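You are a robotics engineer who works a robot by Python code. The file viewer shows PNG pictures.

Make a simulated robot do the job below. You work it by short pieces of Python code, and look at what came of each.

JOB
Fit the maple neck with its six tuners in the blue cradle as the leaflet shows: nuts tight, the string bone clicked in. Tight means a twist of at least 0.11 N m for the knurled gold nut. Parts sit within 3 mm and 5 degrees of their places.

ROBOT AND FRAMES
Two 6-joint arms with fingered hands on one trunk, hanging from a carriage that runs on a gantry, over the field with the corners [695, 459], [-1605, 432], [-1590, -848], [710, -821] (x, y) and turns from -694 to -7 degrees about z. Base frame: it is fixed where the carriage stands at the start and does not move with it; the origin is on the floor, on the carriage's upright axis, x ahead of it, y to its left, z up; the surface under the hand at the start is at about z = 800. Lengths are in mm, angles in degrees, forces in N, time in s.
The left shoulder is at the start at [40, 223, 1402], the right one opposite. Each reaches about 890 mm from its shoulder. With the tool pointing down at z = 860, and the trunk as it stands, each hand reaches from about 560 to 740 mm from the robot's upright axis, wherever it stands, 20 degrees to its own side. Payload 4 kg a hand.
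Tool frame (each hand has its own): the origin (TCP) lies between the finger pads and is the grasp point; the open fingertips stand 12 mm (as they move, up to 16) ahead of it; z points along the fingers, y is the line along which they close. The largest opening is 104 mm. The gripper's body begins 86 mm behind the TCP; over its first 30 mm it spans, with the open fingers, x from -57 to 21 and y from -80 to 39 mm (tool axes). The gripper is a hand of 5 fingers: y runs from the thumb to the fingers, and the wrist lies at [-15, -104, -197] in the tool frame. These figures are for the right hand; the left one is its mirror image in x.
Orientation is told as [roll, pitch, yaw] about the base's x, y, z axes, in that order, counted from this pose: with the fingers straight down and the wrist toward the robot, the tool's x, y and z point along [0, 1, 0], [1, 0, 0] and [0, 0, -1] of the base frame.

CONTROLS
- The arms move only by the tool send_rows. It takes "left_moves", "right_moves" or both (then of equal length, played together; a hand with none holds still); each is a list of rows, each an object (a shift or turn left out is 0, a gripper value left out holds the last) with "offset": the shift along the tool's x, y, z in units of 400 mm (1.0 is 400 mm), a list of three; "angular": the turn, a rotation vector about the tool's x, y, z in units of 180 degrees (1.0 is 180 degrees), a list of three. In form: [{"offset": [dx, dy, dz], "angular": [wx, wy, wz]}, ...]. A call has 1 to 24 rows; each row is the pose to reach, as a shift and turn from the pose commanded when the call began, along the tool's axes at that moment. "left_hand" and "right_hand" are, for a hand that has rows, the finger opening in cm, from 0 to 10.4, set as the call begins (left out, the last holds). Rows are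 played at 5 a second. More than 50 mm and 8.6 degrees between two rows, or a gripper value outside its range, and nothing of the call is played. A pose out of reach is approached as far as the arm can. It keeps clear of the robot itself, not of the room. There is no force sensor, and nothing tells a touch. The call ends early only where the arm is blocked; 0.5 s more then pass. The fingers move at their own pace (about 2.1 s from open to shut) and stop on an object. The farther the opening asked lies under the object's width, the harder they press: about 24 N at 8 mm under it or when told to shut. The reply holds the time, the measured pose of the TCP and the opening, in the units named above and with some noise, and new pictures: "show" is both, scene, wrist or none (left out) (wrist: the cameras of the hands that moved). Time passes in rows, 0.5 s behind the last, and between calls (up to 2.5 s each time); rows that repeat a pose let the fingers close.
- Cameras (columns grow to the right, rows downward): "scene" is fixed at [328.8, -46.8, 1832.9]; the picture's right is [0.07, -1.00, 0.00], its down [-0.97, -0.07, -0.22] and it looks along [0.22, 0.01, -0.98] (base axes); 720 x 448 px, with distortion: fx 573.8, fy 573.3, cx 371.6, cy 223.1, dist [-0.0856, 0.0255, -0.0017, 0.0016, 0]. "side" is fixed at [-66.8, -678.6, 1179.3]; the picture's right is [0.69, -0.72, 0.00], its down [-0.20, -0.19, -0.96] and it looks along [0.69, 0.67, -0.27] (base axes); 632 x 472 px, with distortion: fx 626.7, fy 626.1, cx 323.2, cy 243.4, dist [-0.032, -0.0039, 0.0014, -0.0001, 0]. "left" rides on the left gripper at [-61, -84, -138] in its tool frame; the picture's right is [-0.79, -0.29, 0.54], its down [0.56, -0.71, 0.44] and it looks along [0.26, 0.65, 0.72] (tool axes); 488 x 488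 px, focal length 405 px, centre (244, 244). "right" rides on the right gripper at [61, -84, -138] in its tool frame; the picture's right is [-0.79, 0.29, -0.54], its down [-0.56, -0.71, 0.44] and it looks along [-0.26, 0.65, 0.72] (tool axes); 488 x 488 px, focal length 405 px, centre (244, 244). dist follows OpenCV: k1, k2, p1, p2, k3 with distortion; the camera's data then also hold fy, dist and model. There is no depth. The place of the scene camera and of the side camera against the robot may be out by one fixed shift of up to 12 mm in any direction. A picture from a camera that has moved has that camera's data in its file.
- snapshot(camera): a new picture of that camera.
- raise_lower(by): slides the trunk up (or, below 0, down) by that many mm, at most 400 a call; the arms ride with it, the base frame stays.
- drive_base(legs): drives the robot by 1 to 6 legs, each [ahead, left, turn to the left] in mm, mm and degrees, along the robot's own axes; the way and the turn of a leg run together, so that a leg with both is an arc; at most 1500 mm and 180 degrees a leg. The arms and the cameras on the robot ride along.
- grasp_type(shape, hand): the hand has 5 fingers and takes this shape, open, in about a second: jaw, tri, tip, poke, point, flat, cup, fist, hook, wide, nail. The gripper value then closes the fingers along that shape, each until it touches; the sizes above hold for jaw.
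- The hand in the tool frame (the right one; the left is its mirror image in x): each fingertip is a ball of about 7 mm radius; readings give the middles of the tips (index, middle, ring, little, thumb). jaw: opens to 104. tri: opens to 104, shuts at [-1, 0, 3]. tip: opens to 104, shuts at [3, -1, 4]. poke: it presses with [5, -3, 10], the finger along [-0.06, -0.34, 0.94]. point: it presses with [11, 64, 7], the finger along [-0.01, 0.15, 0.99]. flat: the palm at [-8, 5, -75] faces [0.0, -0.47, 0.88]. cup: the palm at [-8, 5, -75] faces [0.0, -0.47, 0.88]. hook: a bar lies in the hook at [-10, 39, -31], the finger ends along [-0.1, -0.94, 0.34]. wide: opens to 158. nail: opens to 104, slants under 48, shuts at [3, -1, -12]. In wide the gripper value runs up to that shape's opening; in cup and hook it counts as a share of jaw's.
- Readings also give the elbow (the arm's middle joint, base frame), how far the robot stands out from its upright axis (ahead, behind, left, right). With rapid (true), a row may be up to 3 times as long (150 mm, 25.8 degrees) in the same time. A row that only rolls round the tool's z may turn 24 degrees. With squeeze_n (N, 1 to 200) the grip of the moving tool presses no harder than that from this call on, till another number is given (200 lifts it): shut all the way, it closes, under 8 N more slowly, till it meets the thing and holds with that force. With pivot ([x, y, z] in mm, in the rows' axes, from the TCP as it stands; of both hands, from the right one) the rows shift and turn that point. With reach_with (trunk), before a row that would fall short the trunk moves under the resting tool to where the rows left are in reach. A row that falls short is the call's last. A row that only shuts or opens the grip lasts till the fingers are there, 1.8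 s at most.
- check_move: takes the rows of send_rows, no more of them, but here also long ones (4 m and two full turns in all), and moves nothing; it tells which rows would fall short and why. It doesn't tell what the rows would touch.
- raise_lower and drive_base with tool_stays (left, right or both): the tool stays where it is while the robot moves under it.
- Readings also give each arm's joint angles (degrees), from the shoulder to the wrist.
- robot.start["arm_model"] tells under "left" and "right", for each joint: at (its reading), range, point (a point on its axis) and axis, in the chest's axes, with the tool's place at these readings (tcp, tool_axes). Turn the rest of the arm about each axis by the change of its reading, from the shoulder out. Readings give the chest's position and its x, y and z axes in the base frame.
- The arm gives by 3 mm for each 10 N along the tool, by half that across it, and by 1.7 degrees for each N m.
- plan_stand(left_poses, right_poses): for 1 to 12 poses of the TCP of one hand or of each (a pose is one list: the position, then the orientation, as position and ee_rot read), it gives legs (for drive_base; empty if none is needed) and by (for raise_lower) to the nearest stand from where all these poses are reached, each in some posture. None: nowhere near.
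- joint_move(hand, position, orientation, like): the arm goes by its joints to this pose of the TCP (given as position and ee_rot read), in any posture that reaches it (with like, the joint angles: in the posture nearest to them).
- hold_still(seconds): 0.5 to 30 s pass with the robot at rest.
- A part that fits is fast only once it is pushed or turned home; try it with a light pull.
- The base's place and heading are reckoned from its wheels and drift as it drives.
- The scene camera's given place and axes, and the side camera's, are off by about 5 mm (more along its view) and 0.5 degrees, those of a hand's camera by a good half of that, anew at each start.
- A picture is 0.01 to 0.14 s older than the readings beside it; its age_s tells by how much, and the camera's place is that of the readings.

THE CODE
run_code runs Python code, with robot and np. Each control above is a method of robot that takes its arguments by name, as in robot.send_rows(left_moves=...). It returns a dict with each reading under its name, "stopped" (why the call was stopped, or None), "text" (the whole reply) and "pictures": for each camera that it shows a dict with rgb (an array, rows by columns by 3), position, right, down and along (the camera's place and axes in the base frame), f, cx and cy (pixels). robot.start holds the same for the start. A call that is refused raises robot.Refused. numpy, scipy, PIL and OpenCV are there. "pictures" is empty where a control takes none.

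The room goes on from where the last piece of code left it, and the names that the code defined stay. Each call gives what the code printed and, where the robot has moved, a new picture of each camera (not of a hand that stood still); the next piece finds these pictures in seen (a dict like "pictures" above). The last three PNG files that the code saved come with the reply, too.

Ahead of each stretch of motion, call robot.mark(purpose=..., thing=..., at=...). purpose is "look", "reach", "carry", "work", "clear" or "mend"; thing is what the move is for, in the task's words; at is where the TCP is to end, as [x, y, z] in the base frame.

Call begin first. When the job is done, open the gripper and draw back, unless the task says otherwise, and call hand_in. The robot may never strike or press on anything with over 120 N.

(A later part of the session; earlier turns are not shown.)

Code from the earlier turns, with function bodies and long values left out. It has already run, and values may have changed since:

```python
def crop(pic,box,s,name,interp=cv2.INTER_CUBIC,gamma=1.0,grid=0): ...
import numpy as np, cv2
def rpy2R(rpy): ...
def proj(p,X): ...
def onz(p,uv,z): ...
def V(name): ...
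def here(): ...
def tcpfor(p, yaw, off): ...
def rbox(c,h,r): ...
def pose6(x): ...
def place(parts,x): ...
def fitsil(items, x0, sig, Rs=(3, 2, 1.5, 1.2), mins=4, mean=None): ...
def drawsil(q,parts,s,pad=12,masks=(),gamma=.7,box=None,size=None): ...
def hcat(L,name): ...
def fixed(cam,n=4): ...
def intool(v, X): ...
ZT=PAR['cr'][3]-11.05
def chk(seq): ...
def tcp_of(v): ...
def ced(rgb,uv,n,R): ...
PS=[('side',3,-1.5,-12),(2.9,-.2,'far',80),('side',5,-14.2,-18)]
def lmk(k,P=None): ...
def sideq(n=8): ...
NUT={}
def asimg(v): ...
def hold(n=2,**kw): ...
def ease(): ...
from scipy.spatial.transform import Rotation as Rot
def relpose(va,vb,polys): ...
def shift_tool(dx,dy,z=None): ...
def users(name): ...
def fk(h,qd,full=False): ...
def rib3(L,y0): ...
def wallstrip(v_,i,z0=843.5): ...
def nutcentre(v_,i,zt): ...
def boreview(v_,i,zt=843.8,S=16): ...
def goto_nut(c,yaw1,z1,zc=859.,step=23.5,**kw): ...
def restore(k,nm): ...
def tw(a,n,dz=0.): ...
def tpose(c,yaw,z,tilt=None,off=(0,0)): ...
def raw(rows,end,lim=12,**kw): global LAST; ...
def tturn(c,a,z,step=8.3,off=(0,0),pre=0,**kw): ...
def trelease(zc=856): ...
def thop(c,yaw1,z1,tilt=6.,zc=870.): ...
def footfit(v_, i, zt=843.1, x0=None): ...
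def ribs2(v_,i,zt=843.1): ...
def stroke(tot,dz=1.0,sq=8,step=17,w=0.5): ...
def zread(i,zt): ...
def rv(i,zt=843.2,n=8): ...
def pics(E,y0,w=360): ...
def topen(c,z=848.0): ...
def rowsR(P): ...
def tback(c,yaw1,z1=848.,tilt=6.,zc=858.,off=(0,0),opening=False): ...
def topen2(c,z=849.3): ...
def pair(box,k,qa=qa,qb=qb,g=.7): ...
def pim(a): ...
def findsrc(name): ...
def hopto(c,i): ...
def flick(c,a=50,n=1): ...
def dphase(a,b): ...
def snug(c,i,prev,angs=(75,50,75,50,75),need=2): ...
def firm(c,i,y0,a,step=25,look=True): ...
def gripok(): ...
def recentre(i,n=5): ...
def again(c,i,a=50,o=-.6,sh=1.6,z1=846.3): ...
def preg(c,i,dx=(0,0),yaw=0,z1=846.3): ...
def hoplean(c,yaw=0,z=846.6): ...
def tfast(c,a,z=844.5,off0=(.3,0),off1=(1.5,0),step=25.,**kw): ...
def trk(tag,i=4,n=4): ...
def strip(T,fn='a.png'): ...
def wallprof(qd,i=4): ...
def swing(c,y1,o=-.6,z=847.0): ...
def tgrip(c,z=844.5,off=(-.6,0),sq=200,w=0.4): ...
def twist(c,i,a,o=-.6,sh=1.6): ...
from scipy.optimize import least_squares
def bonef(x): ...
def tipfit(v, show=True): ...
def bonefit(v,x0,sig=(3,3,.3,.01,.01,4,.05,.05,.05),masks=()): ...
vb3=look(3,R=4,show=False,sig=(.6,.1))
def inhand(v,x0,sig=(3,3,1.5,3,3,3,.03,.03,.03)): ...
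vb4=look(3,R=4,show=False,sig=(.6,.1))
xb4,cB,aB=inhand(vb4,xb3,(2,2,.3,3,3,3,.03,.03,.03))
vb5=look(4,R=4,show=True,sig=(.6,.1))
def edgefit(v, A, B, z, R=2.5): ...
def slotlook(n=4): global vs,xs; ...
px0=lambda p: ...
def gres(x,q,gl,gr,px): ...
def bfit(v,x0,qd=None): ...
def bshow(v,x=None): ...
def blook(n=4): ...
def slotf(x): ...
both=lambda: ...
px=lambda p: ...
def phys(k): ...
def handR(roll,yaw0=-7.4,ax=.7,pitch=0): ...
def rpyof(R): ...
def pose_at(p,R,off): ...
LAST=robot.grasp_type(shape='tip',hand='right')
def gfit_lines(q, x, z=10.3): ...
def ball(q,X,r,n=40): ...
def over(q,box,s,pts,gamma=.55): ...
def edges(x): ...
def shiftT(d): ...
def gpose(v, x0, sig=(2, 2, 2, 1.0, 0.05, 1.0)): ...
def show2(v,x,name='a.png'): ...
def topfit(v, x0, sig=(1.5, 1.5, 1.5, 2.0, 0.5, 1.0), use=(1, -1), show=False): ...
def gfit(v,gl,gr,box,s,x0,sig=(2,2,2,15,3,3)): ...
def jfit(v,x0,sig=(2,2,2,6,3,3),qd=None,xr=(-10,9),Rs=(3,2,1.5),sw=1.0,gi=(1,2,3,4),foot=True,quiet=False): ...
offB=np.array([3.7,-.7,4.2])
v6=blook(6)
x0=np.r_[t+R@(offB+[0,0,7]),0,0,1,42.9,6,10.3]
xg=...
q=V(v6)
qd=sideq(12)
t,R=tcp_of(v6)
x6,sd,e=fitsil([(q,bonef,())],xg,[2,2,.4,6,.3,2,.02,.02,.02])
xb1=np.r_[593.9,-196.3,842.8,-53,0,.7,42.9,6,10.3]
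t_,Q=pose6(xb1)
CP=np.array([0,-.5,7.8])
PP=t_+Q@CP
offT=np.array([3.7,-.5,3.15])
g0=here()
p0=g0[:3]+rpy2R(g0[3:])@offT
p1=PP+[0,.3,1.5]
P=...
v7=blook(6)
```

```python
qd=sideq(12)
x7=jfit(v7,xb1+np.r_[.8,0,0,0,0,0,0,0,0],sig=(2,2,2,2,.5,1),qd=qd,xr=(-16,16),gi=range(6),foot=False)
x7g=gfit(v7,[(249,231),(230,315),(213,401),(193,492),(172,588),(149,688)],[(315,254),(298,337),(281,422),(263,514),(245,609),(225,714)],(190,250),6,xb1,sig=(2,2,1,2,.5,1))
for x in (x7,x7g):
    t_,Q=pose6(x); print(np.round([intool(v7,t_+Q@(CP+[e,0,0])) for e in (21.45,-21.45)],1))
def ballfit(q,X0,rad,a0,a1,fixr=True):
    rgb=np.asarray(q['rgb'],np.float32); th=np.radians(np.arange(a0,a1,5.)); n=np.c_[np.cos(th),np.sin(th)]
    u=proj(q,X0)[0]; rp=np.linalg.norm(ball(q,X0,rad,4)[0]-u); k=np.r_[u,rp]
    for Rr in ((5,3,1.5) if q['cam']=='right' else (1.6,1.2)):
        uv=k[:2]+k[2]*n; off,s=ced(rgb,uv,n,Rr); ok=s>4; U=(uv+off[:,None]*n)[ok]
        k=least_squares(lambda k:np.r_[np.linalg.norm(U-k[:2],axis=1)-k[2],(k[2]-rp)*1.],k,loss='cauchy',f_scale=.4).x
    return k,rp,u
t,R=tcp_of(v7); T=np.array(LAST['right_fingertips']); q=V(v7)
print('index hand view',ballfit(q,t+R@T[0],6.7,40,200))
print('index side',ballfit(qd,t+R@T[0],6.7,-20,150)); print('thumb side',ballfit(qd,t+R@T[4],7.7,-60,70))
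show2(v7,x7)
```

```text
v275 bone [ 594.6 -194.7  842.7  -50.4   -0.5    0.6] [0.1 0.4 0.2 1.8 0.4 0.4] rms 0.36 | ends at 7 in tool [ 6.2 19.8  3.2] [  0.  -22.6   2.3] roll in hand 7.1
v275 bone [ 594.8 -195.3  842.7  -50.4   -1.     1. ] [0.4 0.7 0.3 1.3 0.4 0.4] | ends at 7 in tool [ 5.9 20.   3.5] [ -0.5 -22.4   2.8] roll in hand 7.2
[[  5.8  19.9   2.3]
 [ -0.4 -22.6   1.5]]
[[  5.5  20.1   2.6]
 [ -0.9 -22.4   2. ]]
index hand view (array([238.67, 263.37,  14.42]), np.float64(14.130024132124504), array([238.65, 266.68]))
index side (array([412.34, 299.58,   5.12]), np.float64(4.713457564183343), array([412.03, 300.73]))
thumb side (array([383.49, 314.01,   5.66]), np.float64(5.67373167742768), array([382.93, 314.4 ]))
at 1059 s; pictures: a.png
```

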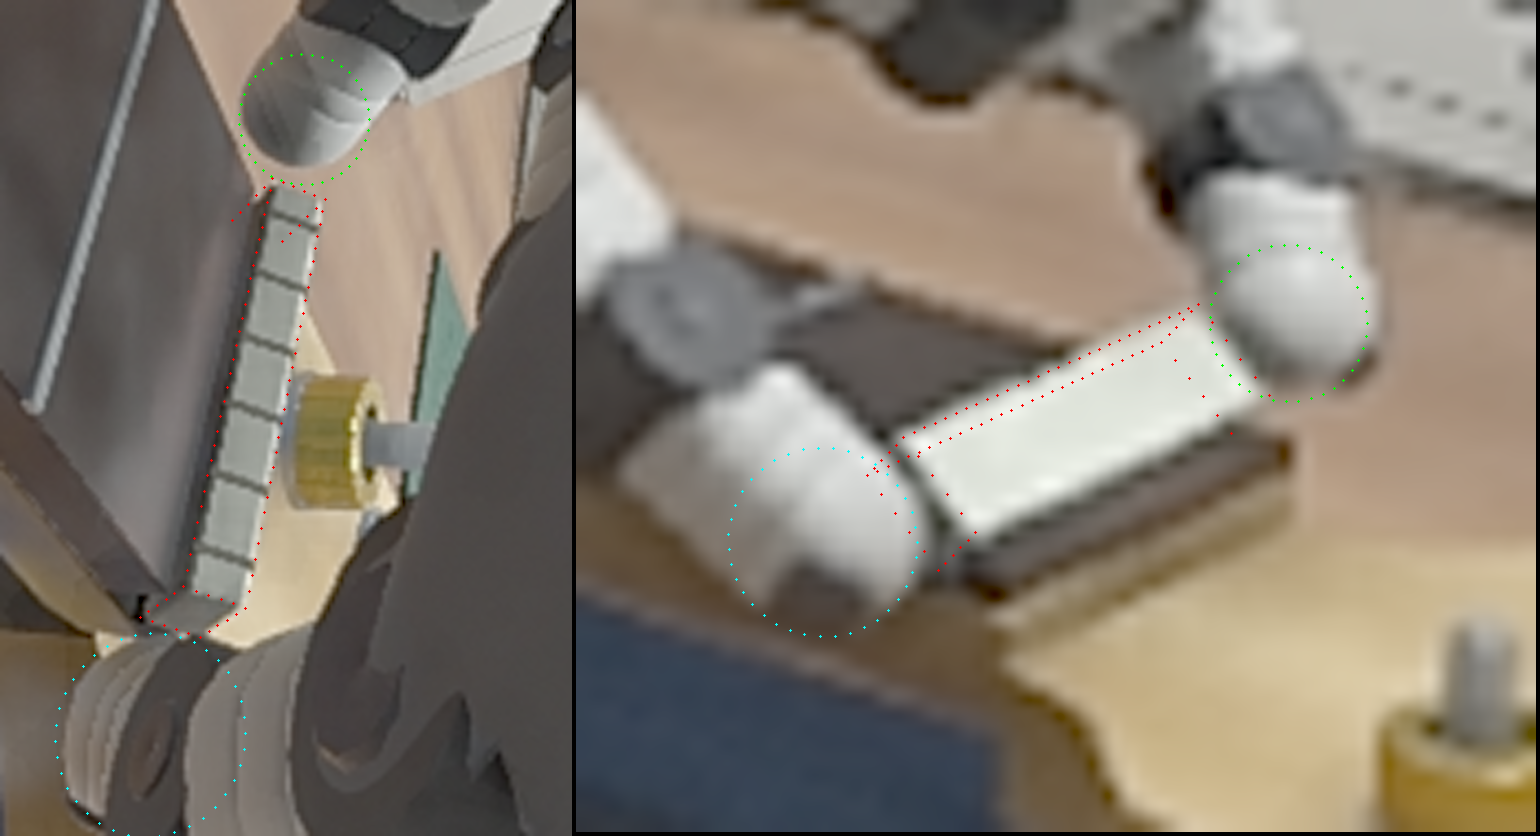

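```python
g=here()+np.r_[-.6,0,1.5,0,0,0]; r=raw(rowsR([g]),g)
v8=blook(6); qd=sideq(12)
x8=jfit(v8,x7,sig=(2,2,2,1,.5,1),qd=qd,xr=(-16,16),gi=range(6),foot=False); t_,Q=pose6(x8); print(np.round([intool(v8,t_+Q@(CP+[e,0,0])) for e in (21.45,-21.45)],1))
show2(v8,x8)
```

```text
t1059.6 yaw -5 z 855.7 err(tool) [ 0.9  1.1 -1.8] [ 0.1  0.1 -0.1] w 51.5 tips [[7.2, 31.3, 4.4], [-9.3, -3.9, -47.0], [0.0, -34.0, 3.1]] tip z [849.6, 894.1, 847.8]
v276 tcp [ 593.8 -191.5  853.4]
v276 bone [ 593.5 -195.   842.9  -50.5   -0.6    0.7] [0.1 0.2 0.1 1.  0.3 0.4] rms 0.33 | ends at 7 in tool [ 8.6 20.   3.5] [  2.2 -22.4   2.7] roll in hand 7.5
[[  8.2  20.1   2.7]
 [  1.8 -22.3   1.9]]
at 1060 s; pictures: scene, side, a.png
```

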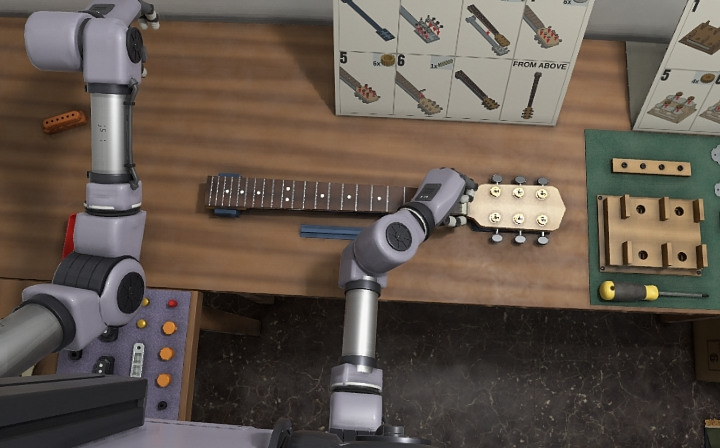

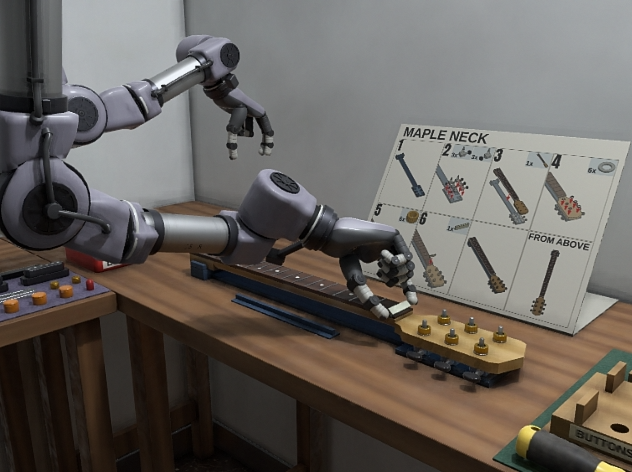

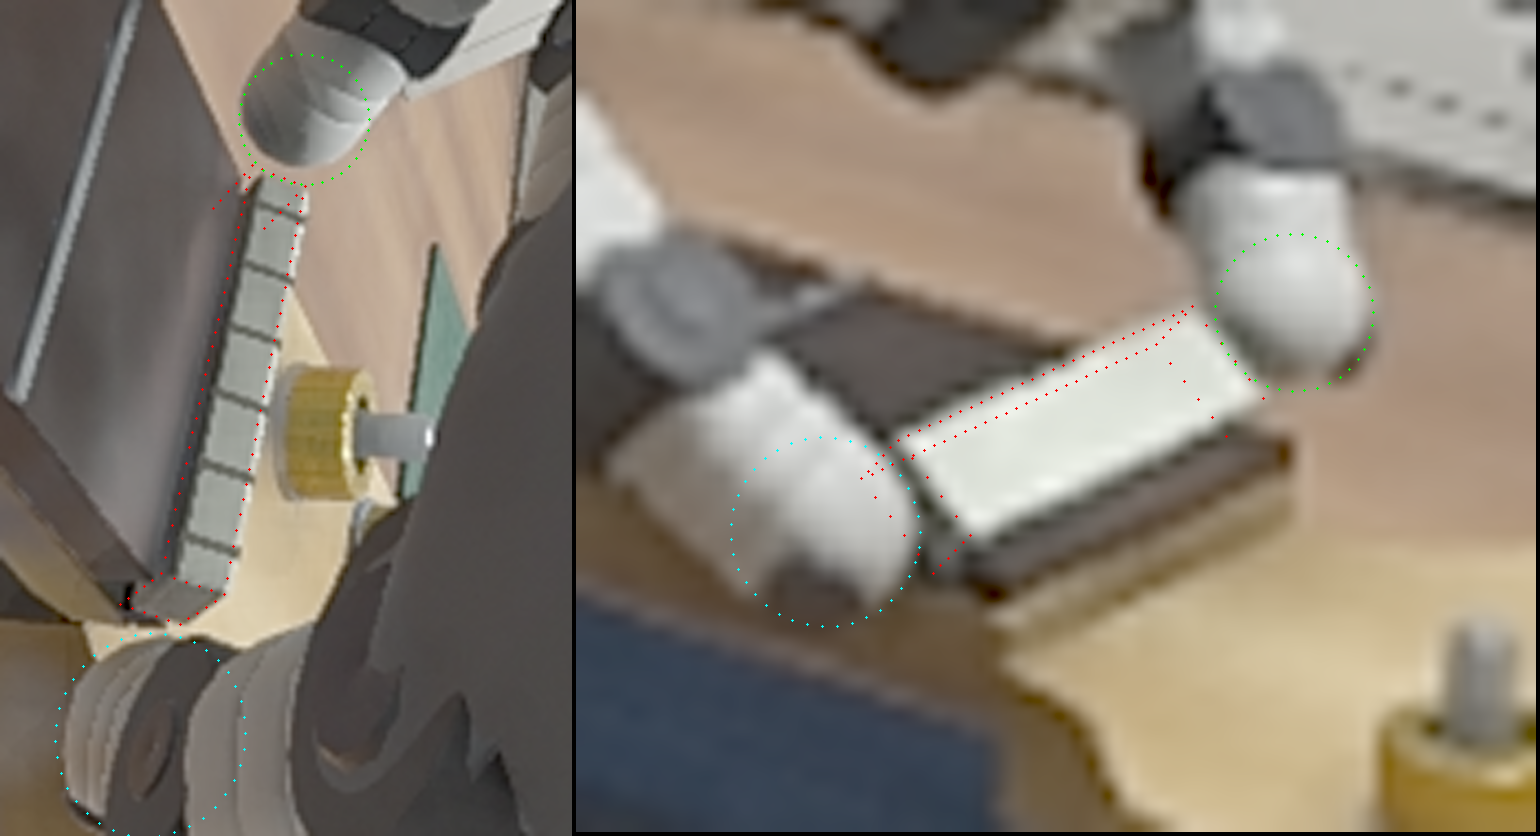

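```python
r=hold(2,right_hand=3.9,squeeze_n=5)
v9=blook(6); qd=sideq(12); show2(v9,x7); crop(V(v9),(190,250,270,400),6,'b.png',gamma=.5)
```

```text
t1060.9 yaw -5 z 855.7 err(tool) [ 1.9  2.2 -0.6] [ 0.1  0.1 -0.1] w 35.9 tips [[7.8, 25.6, 4.2], [-9.8, -3.5, -52.3], [-1.0, -24.2, 2.7]] tip z [848.9, 898.6, 850.2]
v277 tcp [ 594.7 -189.8  855.3]
at 1061 s; pictures: scene, right, side, a.png, b.png
```

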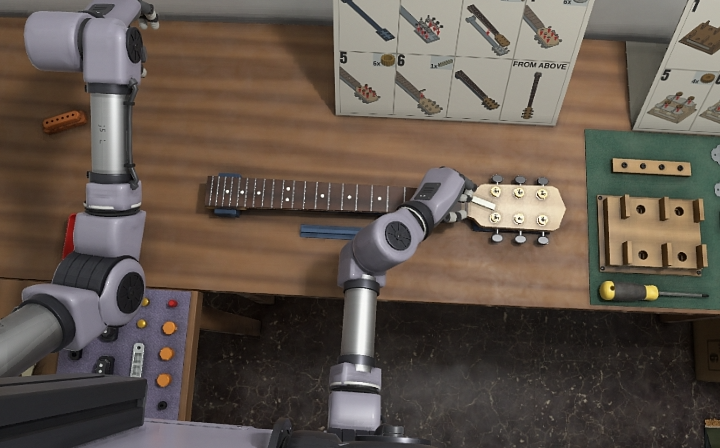

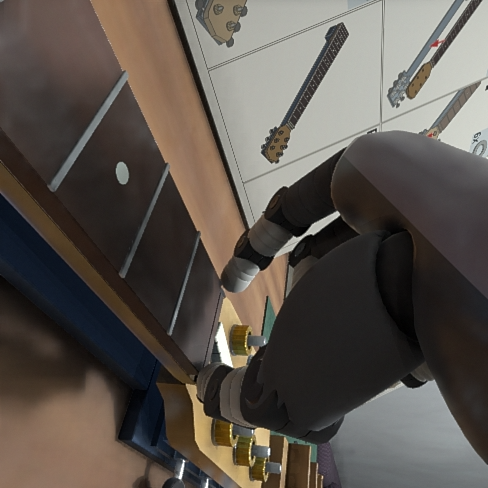

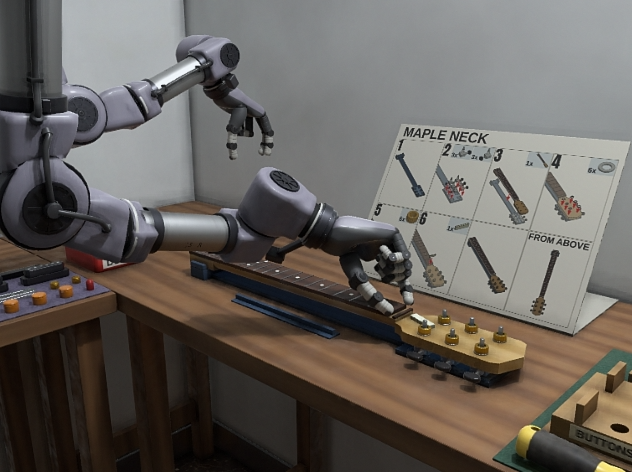

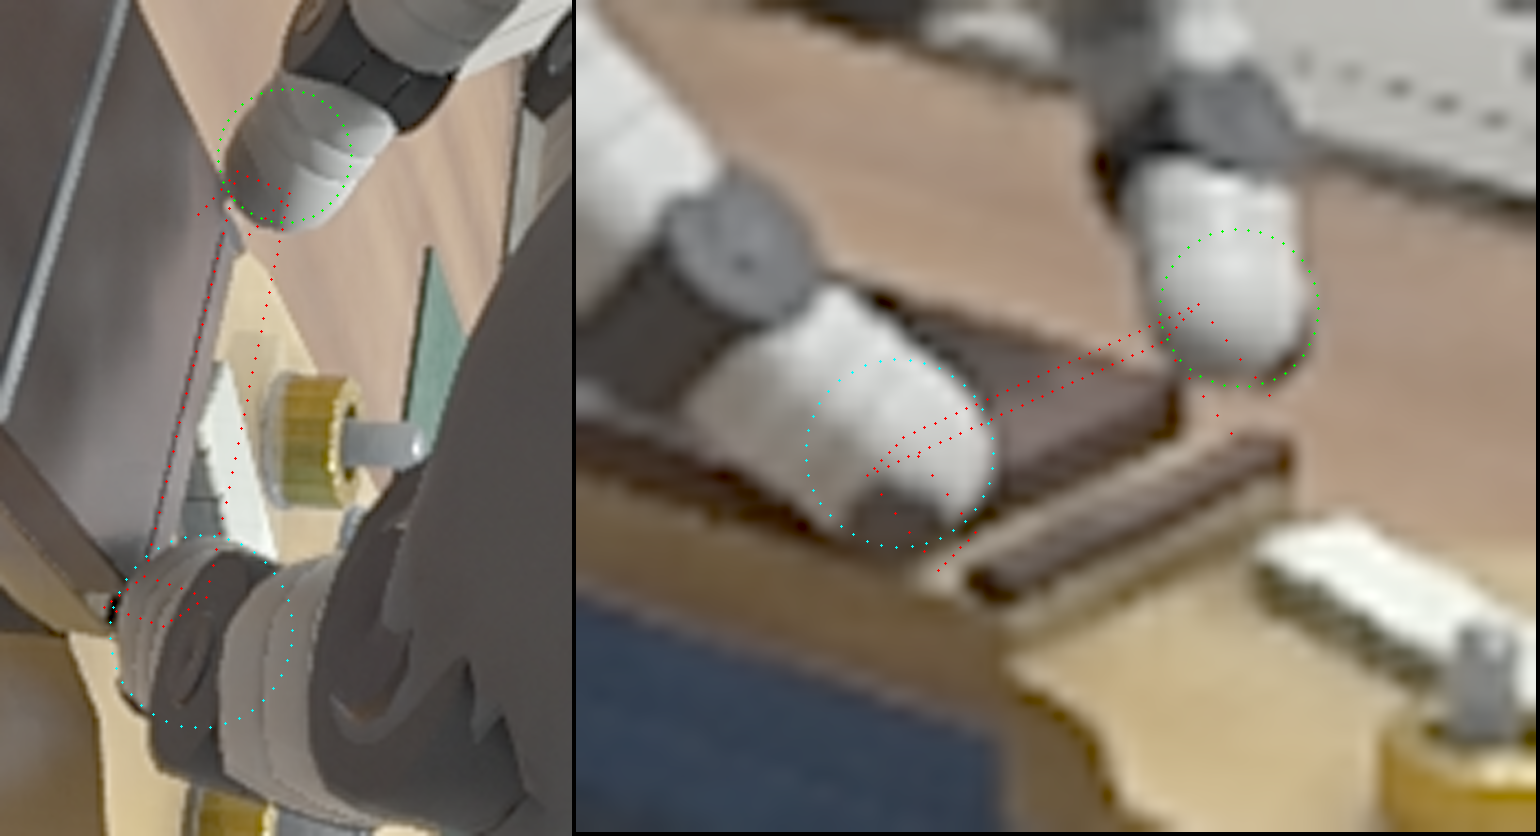

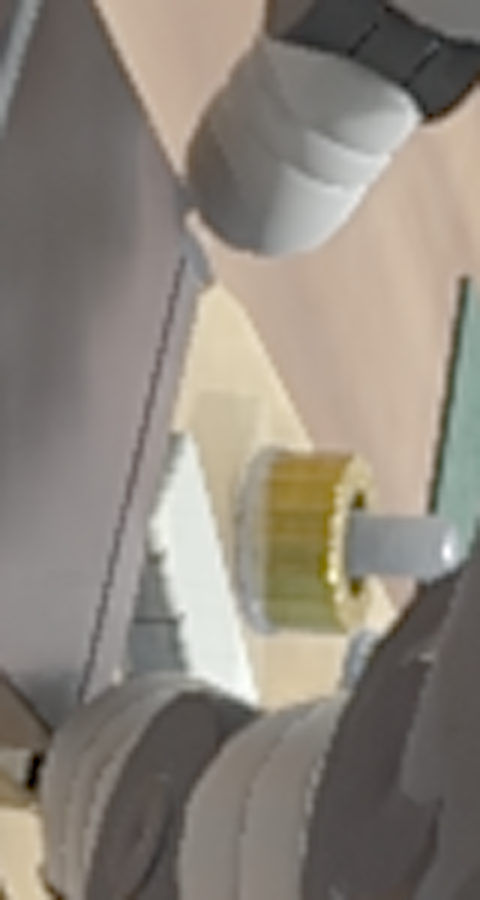

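```python
qs=fixed('scene',12); qd=sideq(12); q9=V(v9)
u=proj(qs,[600,-230,840])[0].astype(int); ud=proj(qd,[600,-230,840])[0].astype(int); print(u,ud)
hcat([crop(qs,(u[0]-30,u[1]-28,u[0]+34,u[1]+32),12,None,gamma=.9,grid=10),crop(qd,(ud[0]-32,ud[1]-24,ud[0]+32,ud[1]+24),12,None,gamma=.9,grid=10)],'a.png')
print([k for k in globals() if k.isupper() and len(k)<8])
```

```text
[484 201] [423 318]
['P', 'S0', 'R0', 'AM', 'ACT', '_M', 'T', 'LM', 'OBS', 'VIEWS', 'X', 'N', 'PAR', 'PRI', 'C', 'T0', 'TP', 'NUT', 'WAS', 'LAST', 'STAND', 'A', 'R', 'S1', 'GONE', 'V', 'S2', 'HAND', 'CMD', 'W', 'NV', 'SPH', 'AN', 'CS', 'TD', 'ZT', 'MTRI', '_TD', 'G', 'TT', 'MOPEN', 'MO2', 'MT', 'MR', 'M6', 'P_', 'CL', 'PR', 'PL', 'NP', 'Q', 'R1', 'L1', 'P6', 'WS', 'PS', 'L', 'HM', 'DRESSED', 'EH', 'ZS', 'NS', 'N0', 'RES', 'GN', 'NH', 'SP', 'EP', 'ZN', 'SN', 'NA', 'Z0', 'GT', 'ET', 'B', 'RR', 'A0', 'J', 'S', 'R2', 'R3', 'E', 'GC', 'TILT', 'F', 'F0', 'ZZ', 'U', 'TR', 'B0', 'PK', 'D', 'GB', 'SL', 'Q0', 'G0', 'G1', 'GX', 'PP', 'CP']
at 1061 s; pictures: a.png
```

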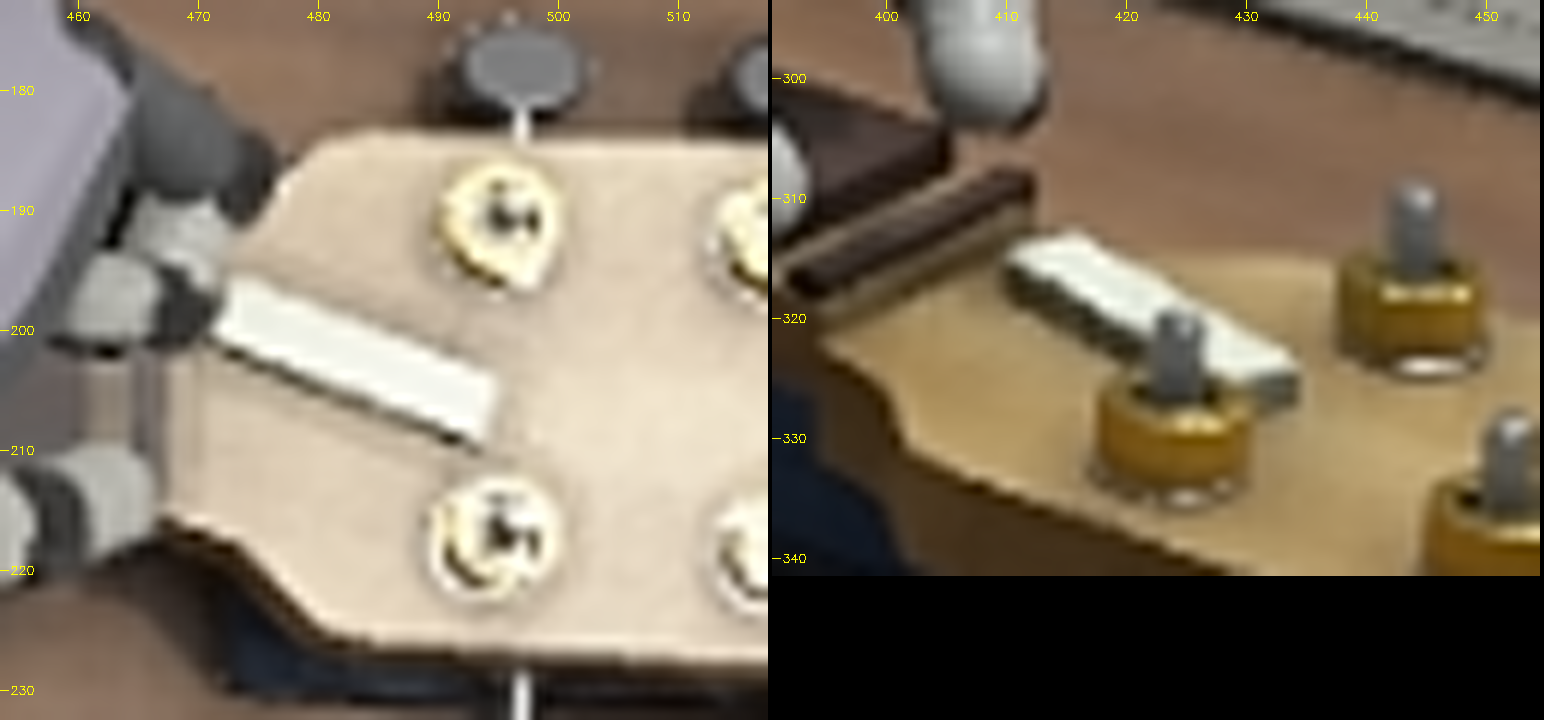

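```python
c=np.array([(232,275),(500,378),(483,440),(210,335)])/12+[u[0]-30-.5,u[1]-28-.5]; Xc=onz(qs,c,839.9); print(np.round(Xc,1))
cen=Xc.mean(0); d=(Xc[0]-Xc[1]+Xc[3]-Xc[2])/2; ang=np.degrees(np.arctan2(d[1],d[0])); print(cen,ang,np.linalg.norm(d))
def flatf(x): return place([rbox([0,0,3],[21.45,5.15,3],.2)],np.r_[x[:3],0,0,x[3]])
xf,sd,e=fitsil([(qs,flatf,()),(qd,flatf,())],np.r_[cen[:2],833.9,ang],[2,2,.1,4]); print(np.round(xf,1),sd,e)
hcat([drawsil(qs,flatf(xf),12,box=(u[0]-30,u[1]-28,u[0]+34,u[1]+32)),drawsil(qd,flatf(xf),12,box=(ud[0]-32,ud[1]-24,ud[0]+32,ud[1]+24))],'a.png')
import linecache
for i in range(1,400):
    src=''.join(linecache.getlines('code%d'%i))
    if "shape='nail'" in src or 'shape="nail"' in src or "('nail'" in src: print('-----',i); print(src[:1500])
print(np.round(PS,1) if 'PS' in globals() else None)
```

```text
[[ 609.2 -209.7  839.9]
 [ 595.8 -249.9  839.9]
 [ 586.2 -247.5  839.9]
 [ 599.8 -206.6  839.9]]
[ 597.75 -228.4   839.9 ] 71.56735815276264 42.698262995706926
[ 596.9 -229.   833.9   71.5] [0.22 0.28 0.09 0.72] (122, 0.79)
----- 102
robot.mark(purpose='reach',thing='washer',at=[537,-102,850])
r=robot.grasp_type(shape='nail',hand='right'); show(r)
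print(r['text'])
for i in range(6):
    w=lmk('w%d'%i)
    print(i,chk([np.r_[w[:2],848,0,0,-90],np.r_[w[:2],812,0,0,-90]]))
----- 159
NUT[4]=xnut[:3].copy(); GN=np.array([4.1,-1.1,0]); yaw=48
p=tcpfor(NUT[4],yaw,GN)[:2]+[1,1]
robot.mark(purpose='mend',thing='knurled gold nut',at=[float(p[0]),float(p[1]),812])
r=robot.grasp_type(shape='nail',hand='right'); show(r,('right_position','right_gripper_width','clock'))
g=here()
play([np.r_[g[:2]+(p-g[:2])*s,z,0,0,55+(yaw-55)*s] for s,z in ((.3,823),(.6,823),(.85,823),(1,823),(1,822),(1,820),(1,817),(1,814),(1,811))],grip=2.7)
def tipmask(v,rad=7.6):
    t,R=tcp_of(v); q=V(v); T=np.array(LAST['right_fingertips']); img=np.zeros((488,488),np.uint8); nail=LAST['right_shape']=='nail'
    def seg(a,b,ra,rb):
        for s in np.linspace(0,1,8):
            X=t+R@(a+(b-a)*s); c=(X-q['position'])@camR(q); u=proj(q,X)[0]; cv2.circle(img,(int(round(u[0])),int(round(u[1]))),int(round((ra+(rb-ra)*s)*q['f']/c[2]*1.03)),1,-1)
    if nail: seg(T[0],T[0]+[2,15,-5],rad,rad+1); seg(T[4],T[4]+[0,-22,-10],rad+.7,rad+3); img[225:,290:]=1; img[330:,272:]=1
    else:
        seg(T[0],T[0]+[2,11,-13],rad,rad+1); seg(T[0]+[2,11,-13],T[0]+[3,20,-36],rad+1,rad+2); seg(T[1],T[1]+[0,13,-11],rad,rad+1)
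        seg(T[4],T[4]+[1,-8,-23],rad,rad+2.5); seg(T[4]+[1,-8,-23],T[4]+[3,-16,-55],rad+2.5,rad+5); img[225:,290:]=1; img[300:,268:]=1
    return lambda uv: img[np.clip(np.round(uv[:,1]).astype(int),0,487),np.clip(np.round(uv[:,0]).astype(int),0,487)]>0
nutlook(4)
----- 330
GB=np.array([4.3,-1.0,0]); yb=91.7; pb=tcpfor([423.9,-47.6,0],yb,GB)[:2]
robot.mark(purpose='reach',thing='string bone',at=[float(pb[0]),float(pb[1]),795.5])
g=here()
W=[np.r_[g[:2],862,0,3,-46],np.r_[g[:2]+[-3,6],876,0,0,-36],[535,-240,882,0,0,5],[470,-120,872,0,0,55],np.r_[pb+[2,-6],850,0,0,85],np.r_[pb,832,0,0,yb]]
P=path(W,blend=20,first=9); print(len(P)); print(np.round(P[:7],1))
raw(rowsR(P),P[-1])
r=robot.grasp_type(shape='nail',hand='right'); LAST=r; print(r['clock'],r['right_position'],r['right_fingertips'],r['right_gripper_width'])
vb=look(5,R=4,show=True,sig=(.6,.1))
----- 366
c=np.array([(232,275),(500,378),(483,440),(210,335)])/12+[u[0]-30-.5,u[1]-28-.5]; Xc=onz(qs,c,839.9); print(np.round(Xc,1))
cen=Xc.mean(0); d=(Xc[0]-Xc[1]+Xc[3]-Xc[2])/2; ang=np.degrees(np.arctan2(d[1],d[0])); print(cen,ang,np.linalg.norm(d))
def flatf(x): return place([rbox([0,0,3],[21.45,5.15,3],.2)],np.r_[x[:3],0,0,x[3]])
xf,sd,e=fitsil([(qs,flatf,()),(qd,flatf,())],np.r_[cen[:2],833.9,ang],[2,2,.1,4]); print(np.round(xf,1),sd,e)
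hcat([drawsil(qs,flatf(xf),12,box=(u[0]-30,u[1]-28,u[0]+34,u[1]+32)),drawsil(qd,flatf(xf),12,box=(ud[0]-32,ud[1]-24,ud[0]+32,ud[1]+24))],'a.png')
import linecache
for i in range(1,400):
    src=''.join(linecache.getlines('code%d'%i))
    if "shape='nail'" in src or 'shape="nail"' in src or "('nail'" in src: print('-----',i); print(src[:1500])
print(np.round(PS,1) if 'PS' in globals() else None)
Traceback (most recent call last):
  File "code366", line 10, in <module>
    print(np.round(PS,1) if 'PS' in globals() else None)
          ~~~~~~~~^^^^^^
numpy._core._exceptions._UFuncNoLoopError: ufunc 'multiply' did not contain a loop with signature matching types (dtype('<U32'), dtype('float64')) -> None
at 1061 s; pictures: a.png
```

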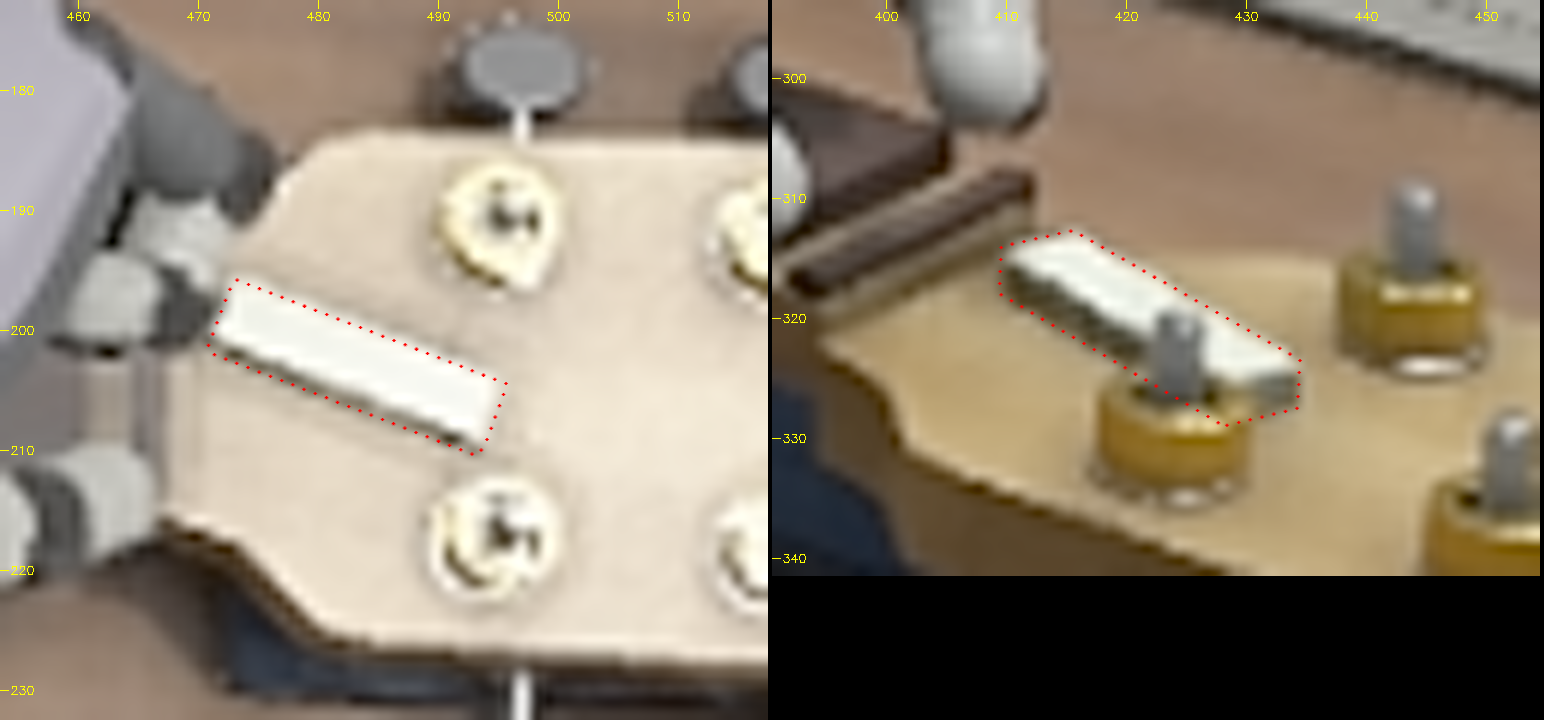

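```python
ims=[crop(V(n),(170,225,300,420),3.6,None,gamma=.6) for n in (vb3,vb4,vb5)]; hcat(ims,'a.png')
print(vb3,vb4,vb5,[np.round(tcp_of(n)[0],1) for n in (vb3,vb4,vb5)],np.round(cB,1))
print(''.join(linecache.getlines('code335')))
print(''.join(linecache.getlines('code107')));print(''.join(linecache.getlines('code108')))
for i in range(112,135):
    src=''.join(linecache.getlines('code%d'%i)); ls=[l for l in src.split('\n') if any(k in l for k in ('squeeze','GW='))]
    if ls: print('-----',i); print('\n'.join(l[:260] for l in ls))
```

```text
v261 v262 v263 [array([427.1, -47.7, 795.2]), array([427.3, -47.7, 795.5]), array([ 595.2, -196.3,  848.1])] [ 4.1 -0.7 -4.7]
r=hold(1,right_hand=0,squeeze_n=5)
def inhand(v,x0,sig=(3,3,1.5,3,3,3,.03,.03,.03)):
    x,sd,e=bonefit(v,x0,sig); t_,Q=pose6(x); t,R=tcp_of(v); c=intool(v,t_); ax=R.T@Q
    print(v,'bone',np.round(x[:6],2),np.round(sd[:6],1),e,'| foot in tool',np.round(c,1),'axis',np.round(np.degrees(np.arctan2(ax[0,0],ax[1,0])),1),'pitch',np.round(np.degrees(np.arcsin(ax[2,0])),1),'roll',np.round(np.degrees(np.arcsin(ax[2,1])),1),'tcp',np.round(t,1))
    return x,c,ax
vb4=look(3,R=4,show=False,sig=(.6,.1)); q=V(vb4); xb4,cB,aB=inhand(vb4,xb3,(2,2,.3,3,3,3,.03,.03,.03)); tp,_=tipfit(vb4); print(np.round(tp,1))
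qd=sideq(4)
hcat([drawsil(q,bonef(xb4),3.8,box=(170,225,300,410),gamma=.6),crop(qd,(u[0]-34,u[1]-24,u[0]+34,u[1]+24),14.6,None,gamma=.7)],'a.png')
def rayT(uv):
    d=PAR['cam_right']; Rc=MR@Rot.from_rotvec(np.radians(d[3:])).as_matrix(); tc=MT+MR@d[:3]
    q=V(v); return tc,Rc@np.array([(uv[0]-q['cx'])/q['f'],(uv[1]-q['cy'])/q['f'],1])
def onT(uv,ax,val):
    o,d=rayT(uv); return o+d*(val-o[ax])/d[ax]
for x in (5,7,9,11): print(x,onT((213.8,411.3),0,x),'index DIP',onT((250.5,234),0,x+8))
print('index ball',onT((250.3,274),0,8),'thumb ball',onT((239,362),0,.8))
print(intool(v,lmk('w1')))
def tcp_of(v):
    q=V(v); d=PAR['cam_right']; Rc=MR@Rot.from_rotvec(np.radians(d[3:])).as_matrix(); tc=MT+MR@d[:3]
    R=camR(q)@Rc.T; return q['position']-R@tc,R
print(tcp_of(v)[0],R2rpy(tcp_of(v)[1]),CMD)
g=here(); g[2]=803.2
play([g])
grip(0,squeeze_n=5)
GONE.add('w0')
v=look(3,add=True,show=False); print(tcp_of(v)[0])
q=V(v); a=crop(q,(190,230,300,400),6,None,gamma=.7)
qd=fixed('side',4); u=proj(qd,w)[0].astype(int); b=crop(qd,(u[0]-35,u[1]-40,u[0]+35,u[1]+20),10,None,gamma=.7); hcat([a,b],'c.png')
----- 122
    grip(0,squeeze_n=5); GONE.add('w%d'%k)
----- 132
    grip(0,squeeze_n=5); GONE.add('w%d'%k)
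at 1061 s; pictures: a.png
```

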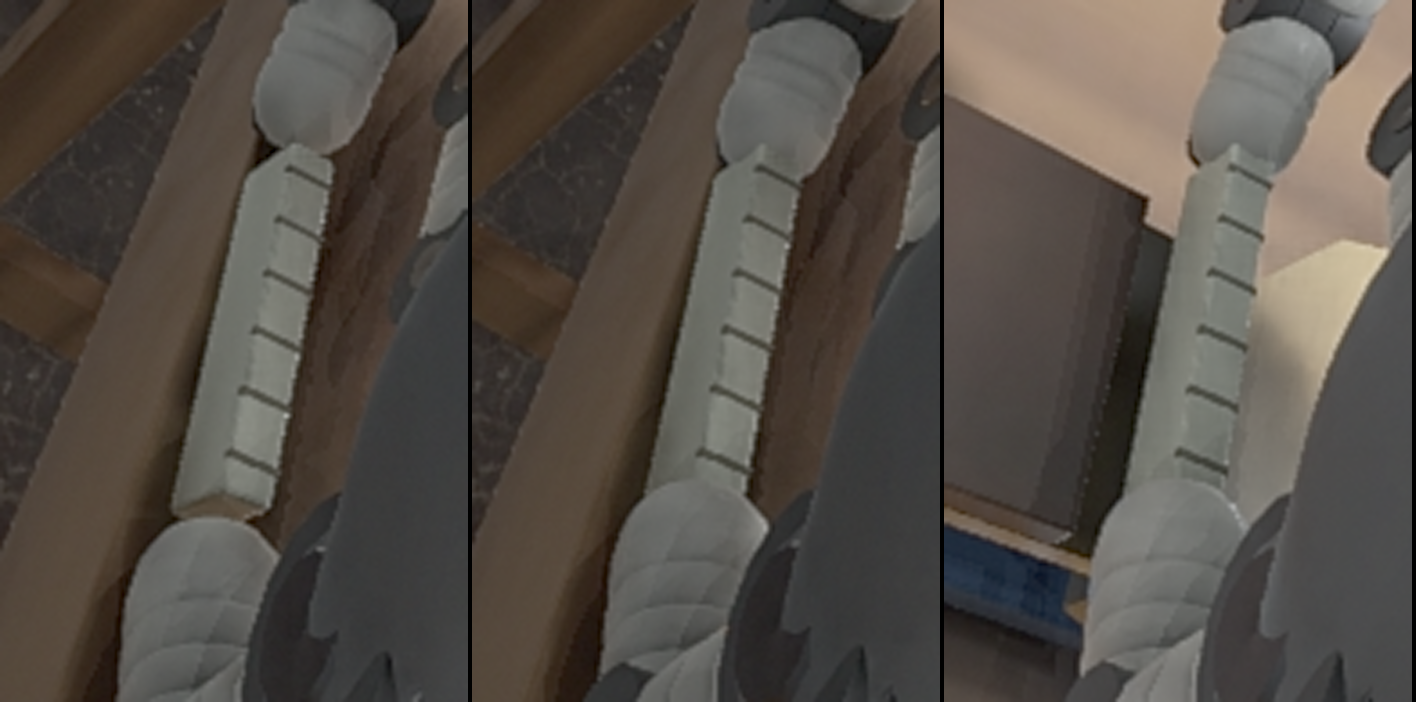

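```python
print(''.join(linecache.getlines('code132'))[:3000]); print(lmk('w1'),NUT[4],ZT if np.size(ZT)<5 else None)
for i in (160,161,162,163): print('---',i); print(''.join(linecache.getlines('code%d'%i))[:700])
```

```text
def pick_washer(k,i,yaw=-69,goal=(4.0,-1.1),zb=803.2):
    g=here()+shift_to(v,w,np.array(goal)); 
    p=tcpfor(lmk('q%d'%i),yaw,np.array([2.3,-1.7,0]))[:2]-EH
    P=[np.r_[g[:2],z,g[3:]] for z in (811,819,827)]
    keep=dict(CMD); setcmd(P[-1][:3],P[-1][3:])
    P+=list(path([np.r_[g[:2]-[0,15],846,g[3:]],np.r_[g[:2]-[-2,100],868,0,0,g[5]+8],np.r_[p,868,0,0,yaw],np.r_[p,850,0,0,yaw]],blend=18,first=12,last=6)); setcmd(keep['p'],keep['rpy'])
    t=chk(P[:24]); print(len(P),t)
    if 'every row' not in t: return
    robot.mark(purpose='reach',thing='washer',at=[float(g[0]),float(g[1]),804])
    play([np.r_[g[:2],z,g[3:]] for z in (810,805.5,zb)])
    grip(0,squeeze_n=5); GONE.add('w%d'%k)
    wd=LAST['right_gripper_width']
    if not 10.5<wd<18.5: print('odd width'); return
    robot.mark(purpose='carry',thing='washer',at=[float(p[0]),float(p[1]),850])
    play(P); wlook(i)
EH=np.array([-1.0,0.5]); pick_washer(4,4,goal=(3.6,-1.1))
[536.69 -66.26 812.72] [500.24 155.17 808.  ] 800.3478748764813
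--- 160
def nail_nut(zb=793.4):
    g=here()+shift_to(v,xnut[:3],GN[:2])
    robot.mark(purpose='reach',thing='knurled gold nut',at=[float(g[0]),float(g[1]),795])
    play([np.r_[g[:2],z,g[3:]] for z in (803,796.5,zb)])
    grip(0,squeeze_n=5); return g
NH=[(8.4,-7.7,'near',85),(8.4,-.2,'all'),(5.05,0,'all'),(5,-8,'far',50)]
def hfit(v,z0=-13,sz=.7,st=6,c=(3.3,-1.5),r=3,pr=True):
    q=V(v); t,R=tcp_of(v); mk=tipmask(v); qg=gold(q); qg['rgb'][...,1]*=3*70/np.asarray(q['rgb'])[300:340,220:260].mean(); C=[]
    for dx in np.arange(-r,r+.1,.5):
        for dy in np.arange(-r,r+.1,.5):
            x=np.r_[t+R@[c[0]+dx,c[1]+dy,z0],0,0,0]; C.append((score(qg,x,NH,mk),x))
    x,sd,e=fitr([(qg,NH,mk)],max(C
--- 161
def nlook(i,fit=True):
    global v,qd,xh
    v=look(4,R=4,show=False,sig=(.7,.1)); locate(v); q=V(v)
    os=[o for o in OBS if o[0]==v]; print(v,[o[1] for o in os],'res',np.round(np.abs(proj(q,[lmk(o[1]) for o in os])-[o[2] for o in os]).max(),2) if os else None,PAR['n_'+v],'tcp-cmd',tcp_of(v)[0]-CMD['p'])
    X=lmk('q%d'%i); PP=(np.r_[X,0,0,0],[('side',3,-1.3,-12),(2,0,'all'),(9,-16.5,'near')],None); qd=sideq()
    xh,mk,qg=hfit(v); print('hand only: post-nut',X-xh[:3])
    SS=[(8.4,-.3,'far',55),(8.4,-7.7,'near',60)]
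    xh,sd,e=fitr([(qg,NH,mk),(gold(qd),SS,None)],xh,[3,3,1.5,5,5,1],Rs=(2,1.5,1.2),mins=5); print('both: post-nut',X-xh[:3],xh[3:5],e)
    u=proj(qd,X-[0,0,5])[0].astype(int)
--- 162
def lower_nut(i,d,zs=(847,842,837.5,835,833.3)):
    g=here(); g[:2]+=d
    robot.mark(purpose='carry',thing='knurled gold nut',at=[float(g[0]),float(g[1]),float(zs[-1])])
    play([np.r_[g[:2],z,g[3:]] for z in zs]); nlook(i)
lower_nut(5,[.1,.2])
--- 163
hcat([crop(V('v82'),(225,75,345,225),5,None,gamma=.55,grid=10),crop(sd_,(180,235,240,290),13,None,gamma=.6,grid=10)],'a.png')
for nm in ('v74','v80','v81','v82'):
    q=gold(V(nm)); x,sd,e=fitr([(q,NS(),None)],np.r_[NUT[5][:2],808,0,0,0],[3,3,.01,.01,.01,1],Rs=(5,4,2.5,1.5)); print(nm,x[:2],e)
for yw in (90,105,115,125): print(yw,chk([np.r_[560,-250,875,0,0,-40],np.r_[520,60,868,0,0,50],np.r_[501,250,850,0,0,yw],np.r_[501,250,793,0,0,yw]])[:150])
at 1061 s; pictures: none, as the robot has not moved
```

```python
print([np.round(lmk('q%d'%i),1) for i in (0,3)])
GN=np.array([3.6,-1.1,0]); ya=-25.
dirb=np.array([np.cos(np.radians(xf[3])),np.sin(np.radians(xf[3])),0]); PA=xf[:3]+6.5*dirb; pa=tcpfor(PA,ya,GN); print(PA,pa)
def ck(seq): print(chk([np.array(s,float) for s in seq])[:230])
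ck([np.r_[pa[:2],872,0,0,ya],np.r_[pa[:2],830,0,0,ya]])
for xy in ((485,-190),(495,-210),(500,-230)):
    for yw in (80,100):
        ck([np.r_[pa[:2],872,0,0,ya],np.r_[xy,860,0,0,yw],np.r_[xy,795,0,0,yw]])
    for yw in (-7,10):
        ck([np.r_[xy,860,0,0,50],np.r_[xy,795,rpyof(handR(12,yaw0=yw,ax=yw+8))]])
    print()
ck([pose_at([594.3,-192,847],handR(-64),[4.3,0,-8])])
ck([pose_at([594.3,-192,847],handR(-70),[4.3,0,-8])])
crop(qs,(330,170,560,330),6,'a.png',gamma=.8,grid=20); print(np.round(onz(qs,np.array([[302,226],[420,233],[420,243],[301,236],[440,297],[500,300]]),[808,808,808,808,800,800][0]),0))
```

```text
[array([ 619.2, -249.3,  852.3]), array([ 571.1, -249.8,  852.3])]
[ 598.97 -222.87  833.86] [ 598.45 -226.6   833.86]
every row is in reach
every row is in reach
every row is in reach
every row is in reach
every row is in reach

every row is in reach
every row is in reach
every row is in reach
every row is in reach

every row is in reach
every row is in reach
every row is in reach
every row is in reach

every row is in reach
every row is in reach
[[ 542.   94.  808.]
 [ 542. -121.  808.]
 [ 523. -122.  808.]
 [ 523.   94.  808.]
 [ 428. -161.  808.]
 [ 429. -268.  808.]]
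at 1061 s; pictures: scene, side, a.png
```

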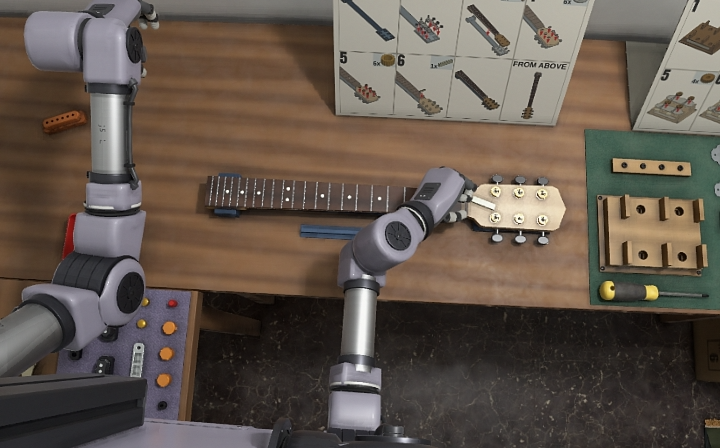

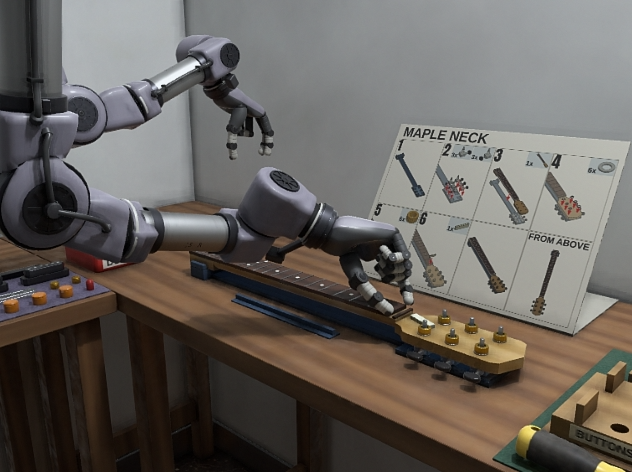

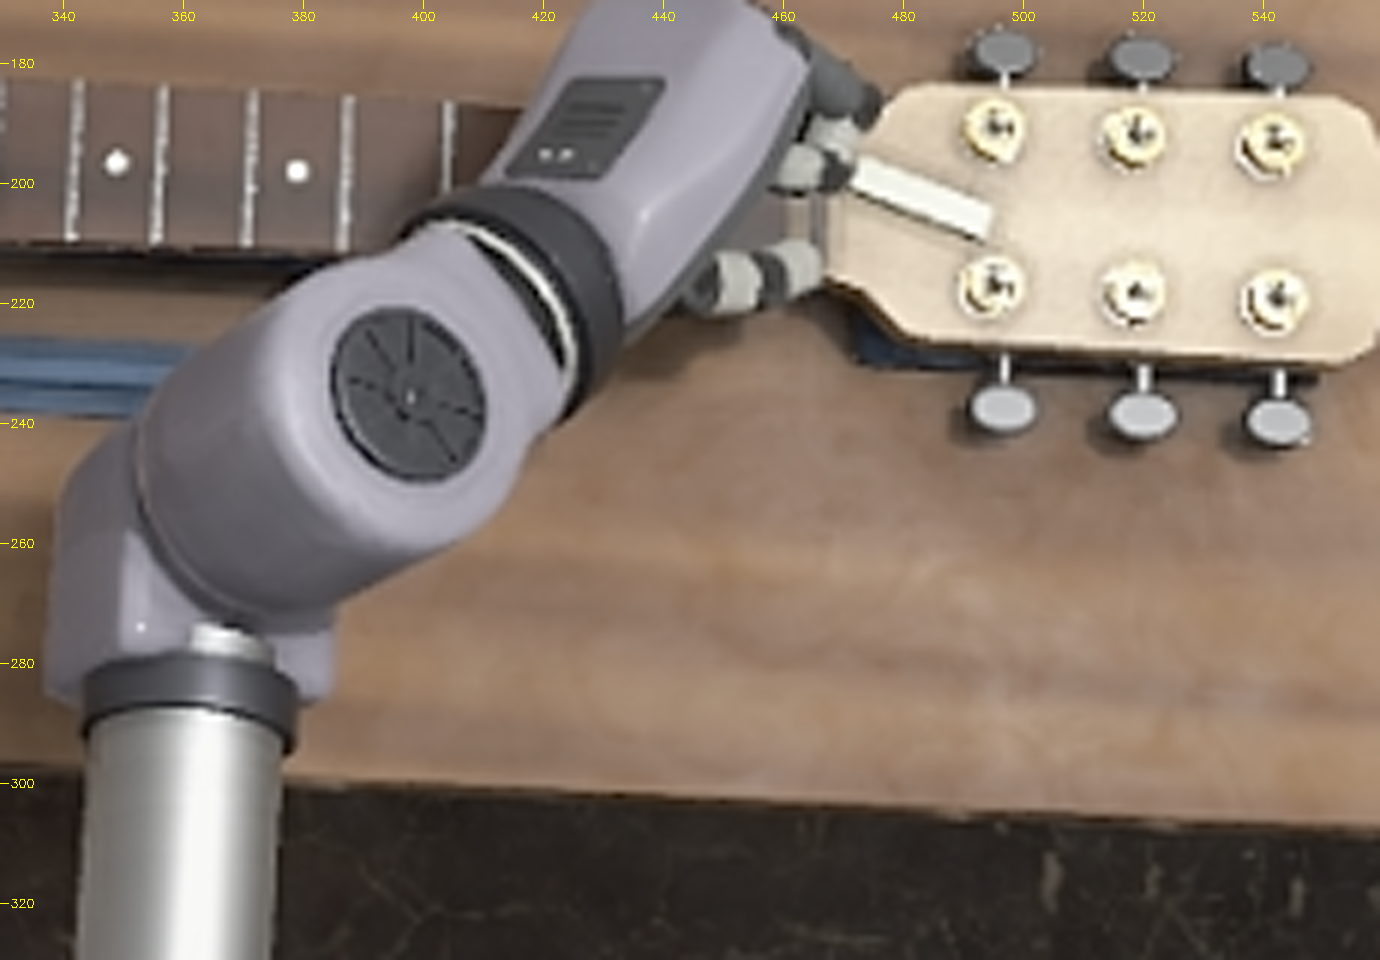

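```python
robot.mark(purpose='mend',thing='string bone',at=[float(pa[0]),float(pa[1]),830.5])
g0=here(); R_0=rpy2R(g0[3:]); R_1=rpy2R([0,0,ya]); dv=Rot.from_matrix(R_1@R_0.T).as_rotvec(); p1=np.r_[pa[:2],872.]
P=[np.r_[g0[:2]+(p1[:2]-g0[:2])*u_,z,rpyof(Rot.from_rotvec(dv*s_).as_matrix()@R_0)] for s_,u_,z in ((.05,0,860),(.2,.08,866),(.38,.25,871),(.56,.47,873),(.74,.7,873),(.9,.9,872.5),(1,1,872))]
print(np.degrees(np.linalg.norm(dv)))
r=raw(rowsR(P),P[-1],right_hand=9.0)
LAST=robot.grasp_type(shape='nail',hand='right'); print(LAST['right_fingertips'])
P=[np.r_[pa[:2],z,0,0,ya] for z in (871.5,870.5,869,866.5,863,858.5,853.5,849,846)]
r=raw(rowsR(P),P[-1],right_hand=2.0,squeeze_n=20)
va=blook(6); q=V(va); qd=sideq(8)
xa,sd,e=fitsil([(q,flatf,())],xf,[2,2,.1,3]); print(np.round(xa,1),sd,e)
hcat([drawsil(q,flatf(xa),4,box=(150,240,330,420),gamma=.6),crop(qd,(385,275,460,345),10.3,None,gamma=.6)],'a.png')
```

```text
46.50401990926928
t1063.0 yaw -25 z 872.0 err(tool) [ 0.2  2.1 -1.7] [-0.  0.  0.] w 86.9 tips [[10.4, 49.7, 4.2], [-10.1, -3.1, -46.7], [0.0, -52.9, 3.2]] tip z [866.1, 917.0, 867.1]
[[11.1, 58.6, 2.8], [-10.1, -3.1, -46.7], [-25.4, -7.1, -55.1], [-42.1, -10.5, -61.9], [0.2, -59.0, 1.6]]
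t1068.2 yaw -25 z 846.0 err(tool) [ 0.1  0.8 -2.4] [-0.2  0.  -0.1] w 20.0 tips [[8.0, 15.7, -11.7], [-9.9, -3.4, -47.7], [1.1, -18.3, -13.3]] tip z [855.3, 891.3, 856.9]
v278 tcp [ 598.2 -227.3  844.2]
[ 596.5 -229.8  833.9   71.7] [0.06 0.09 0.1  0.23] (107, 0.77)
at 1068 s; pictures: scene, right, side, a.png
```

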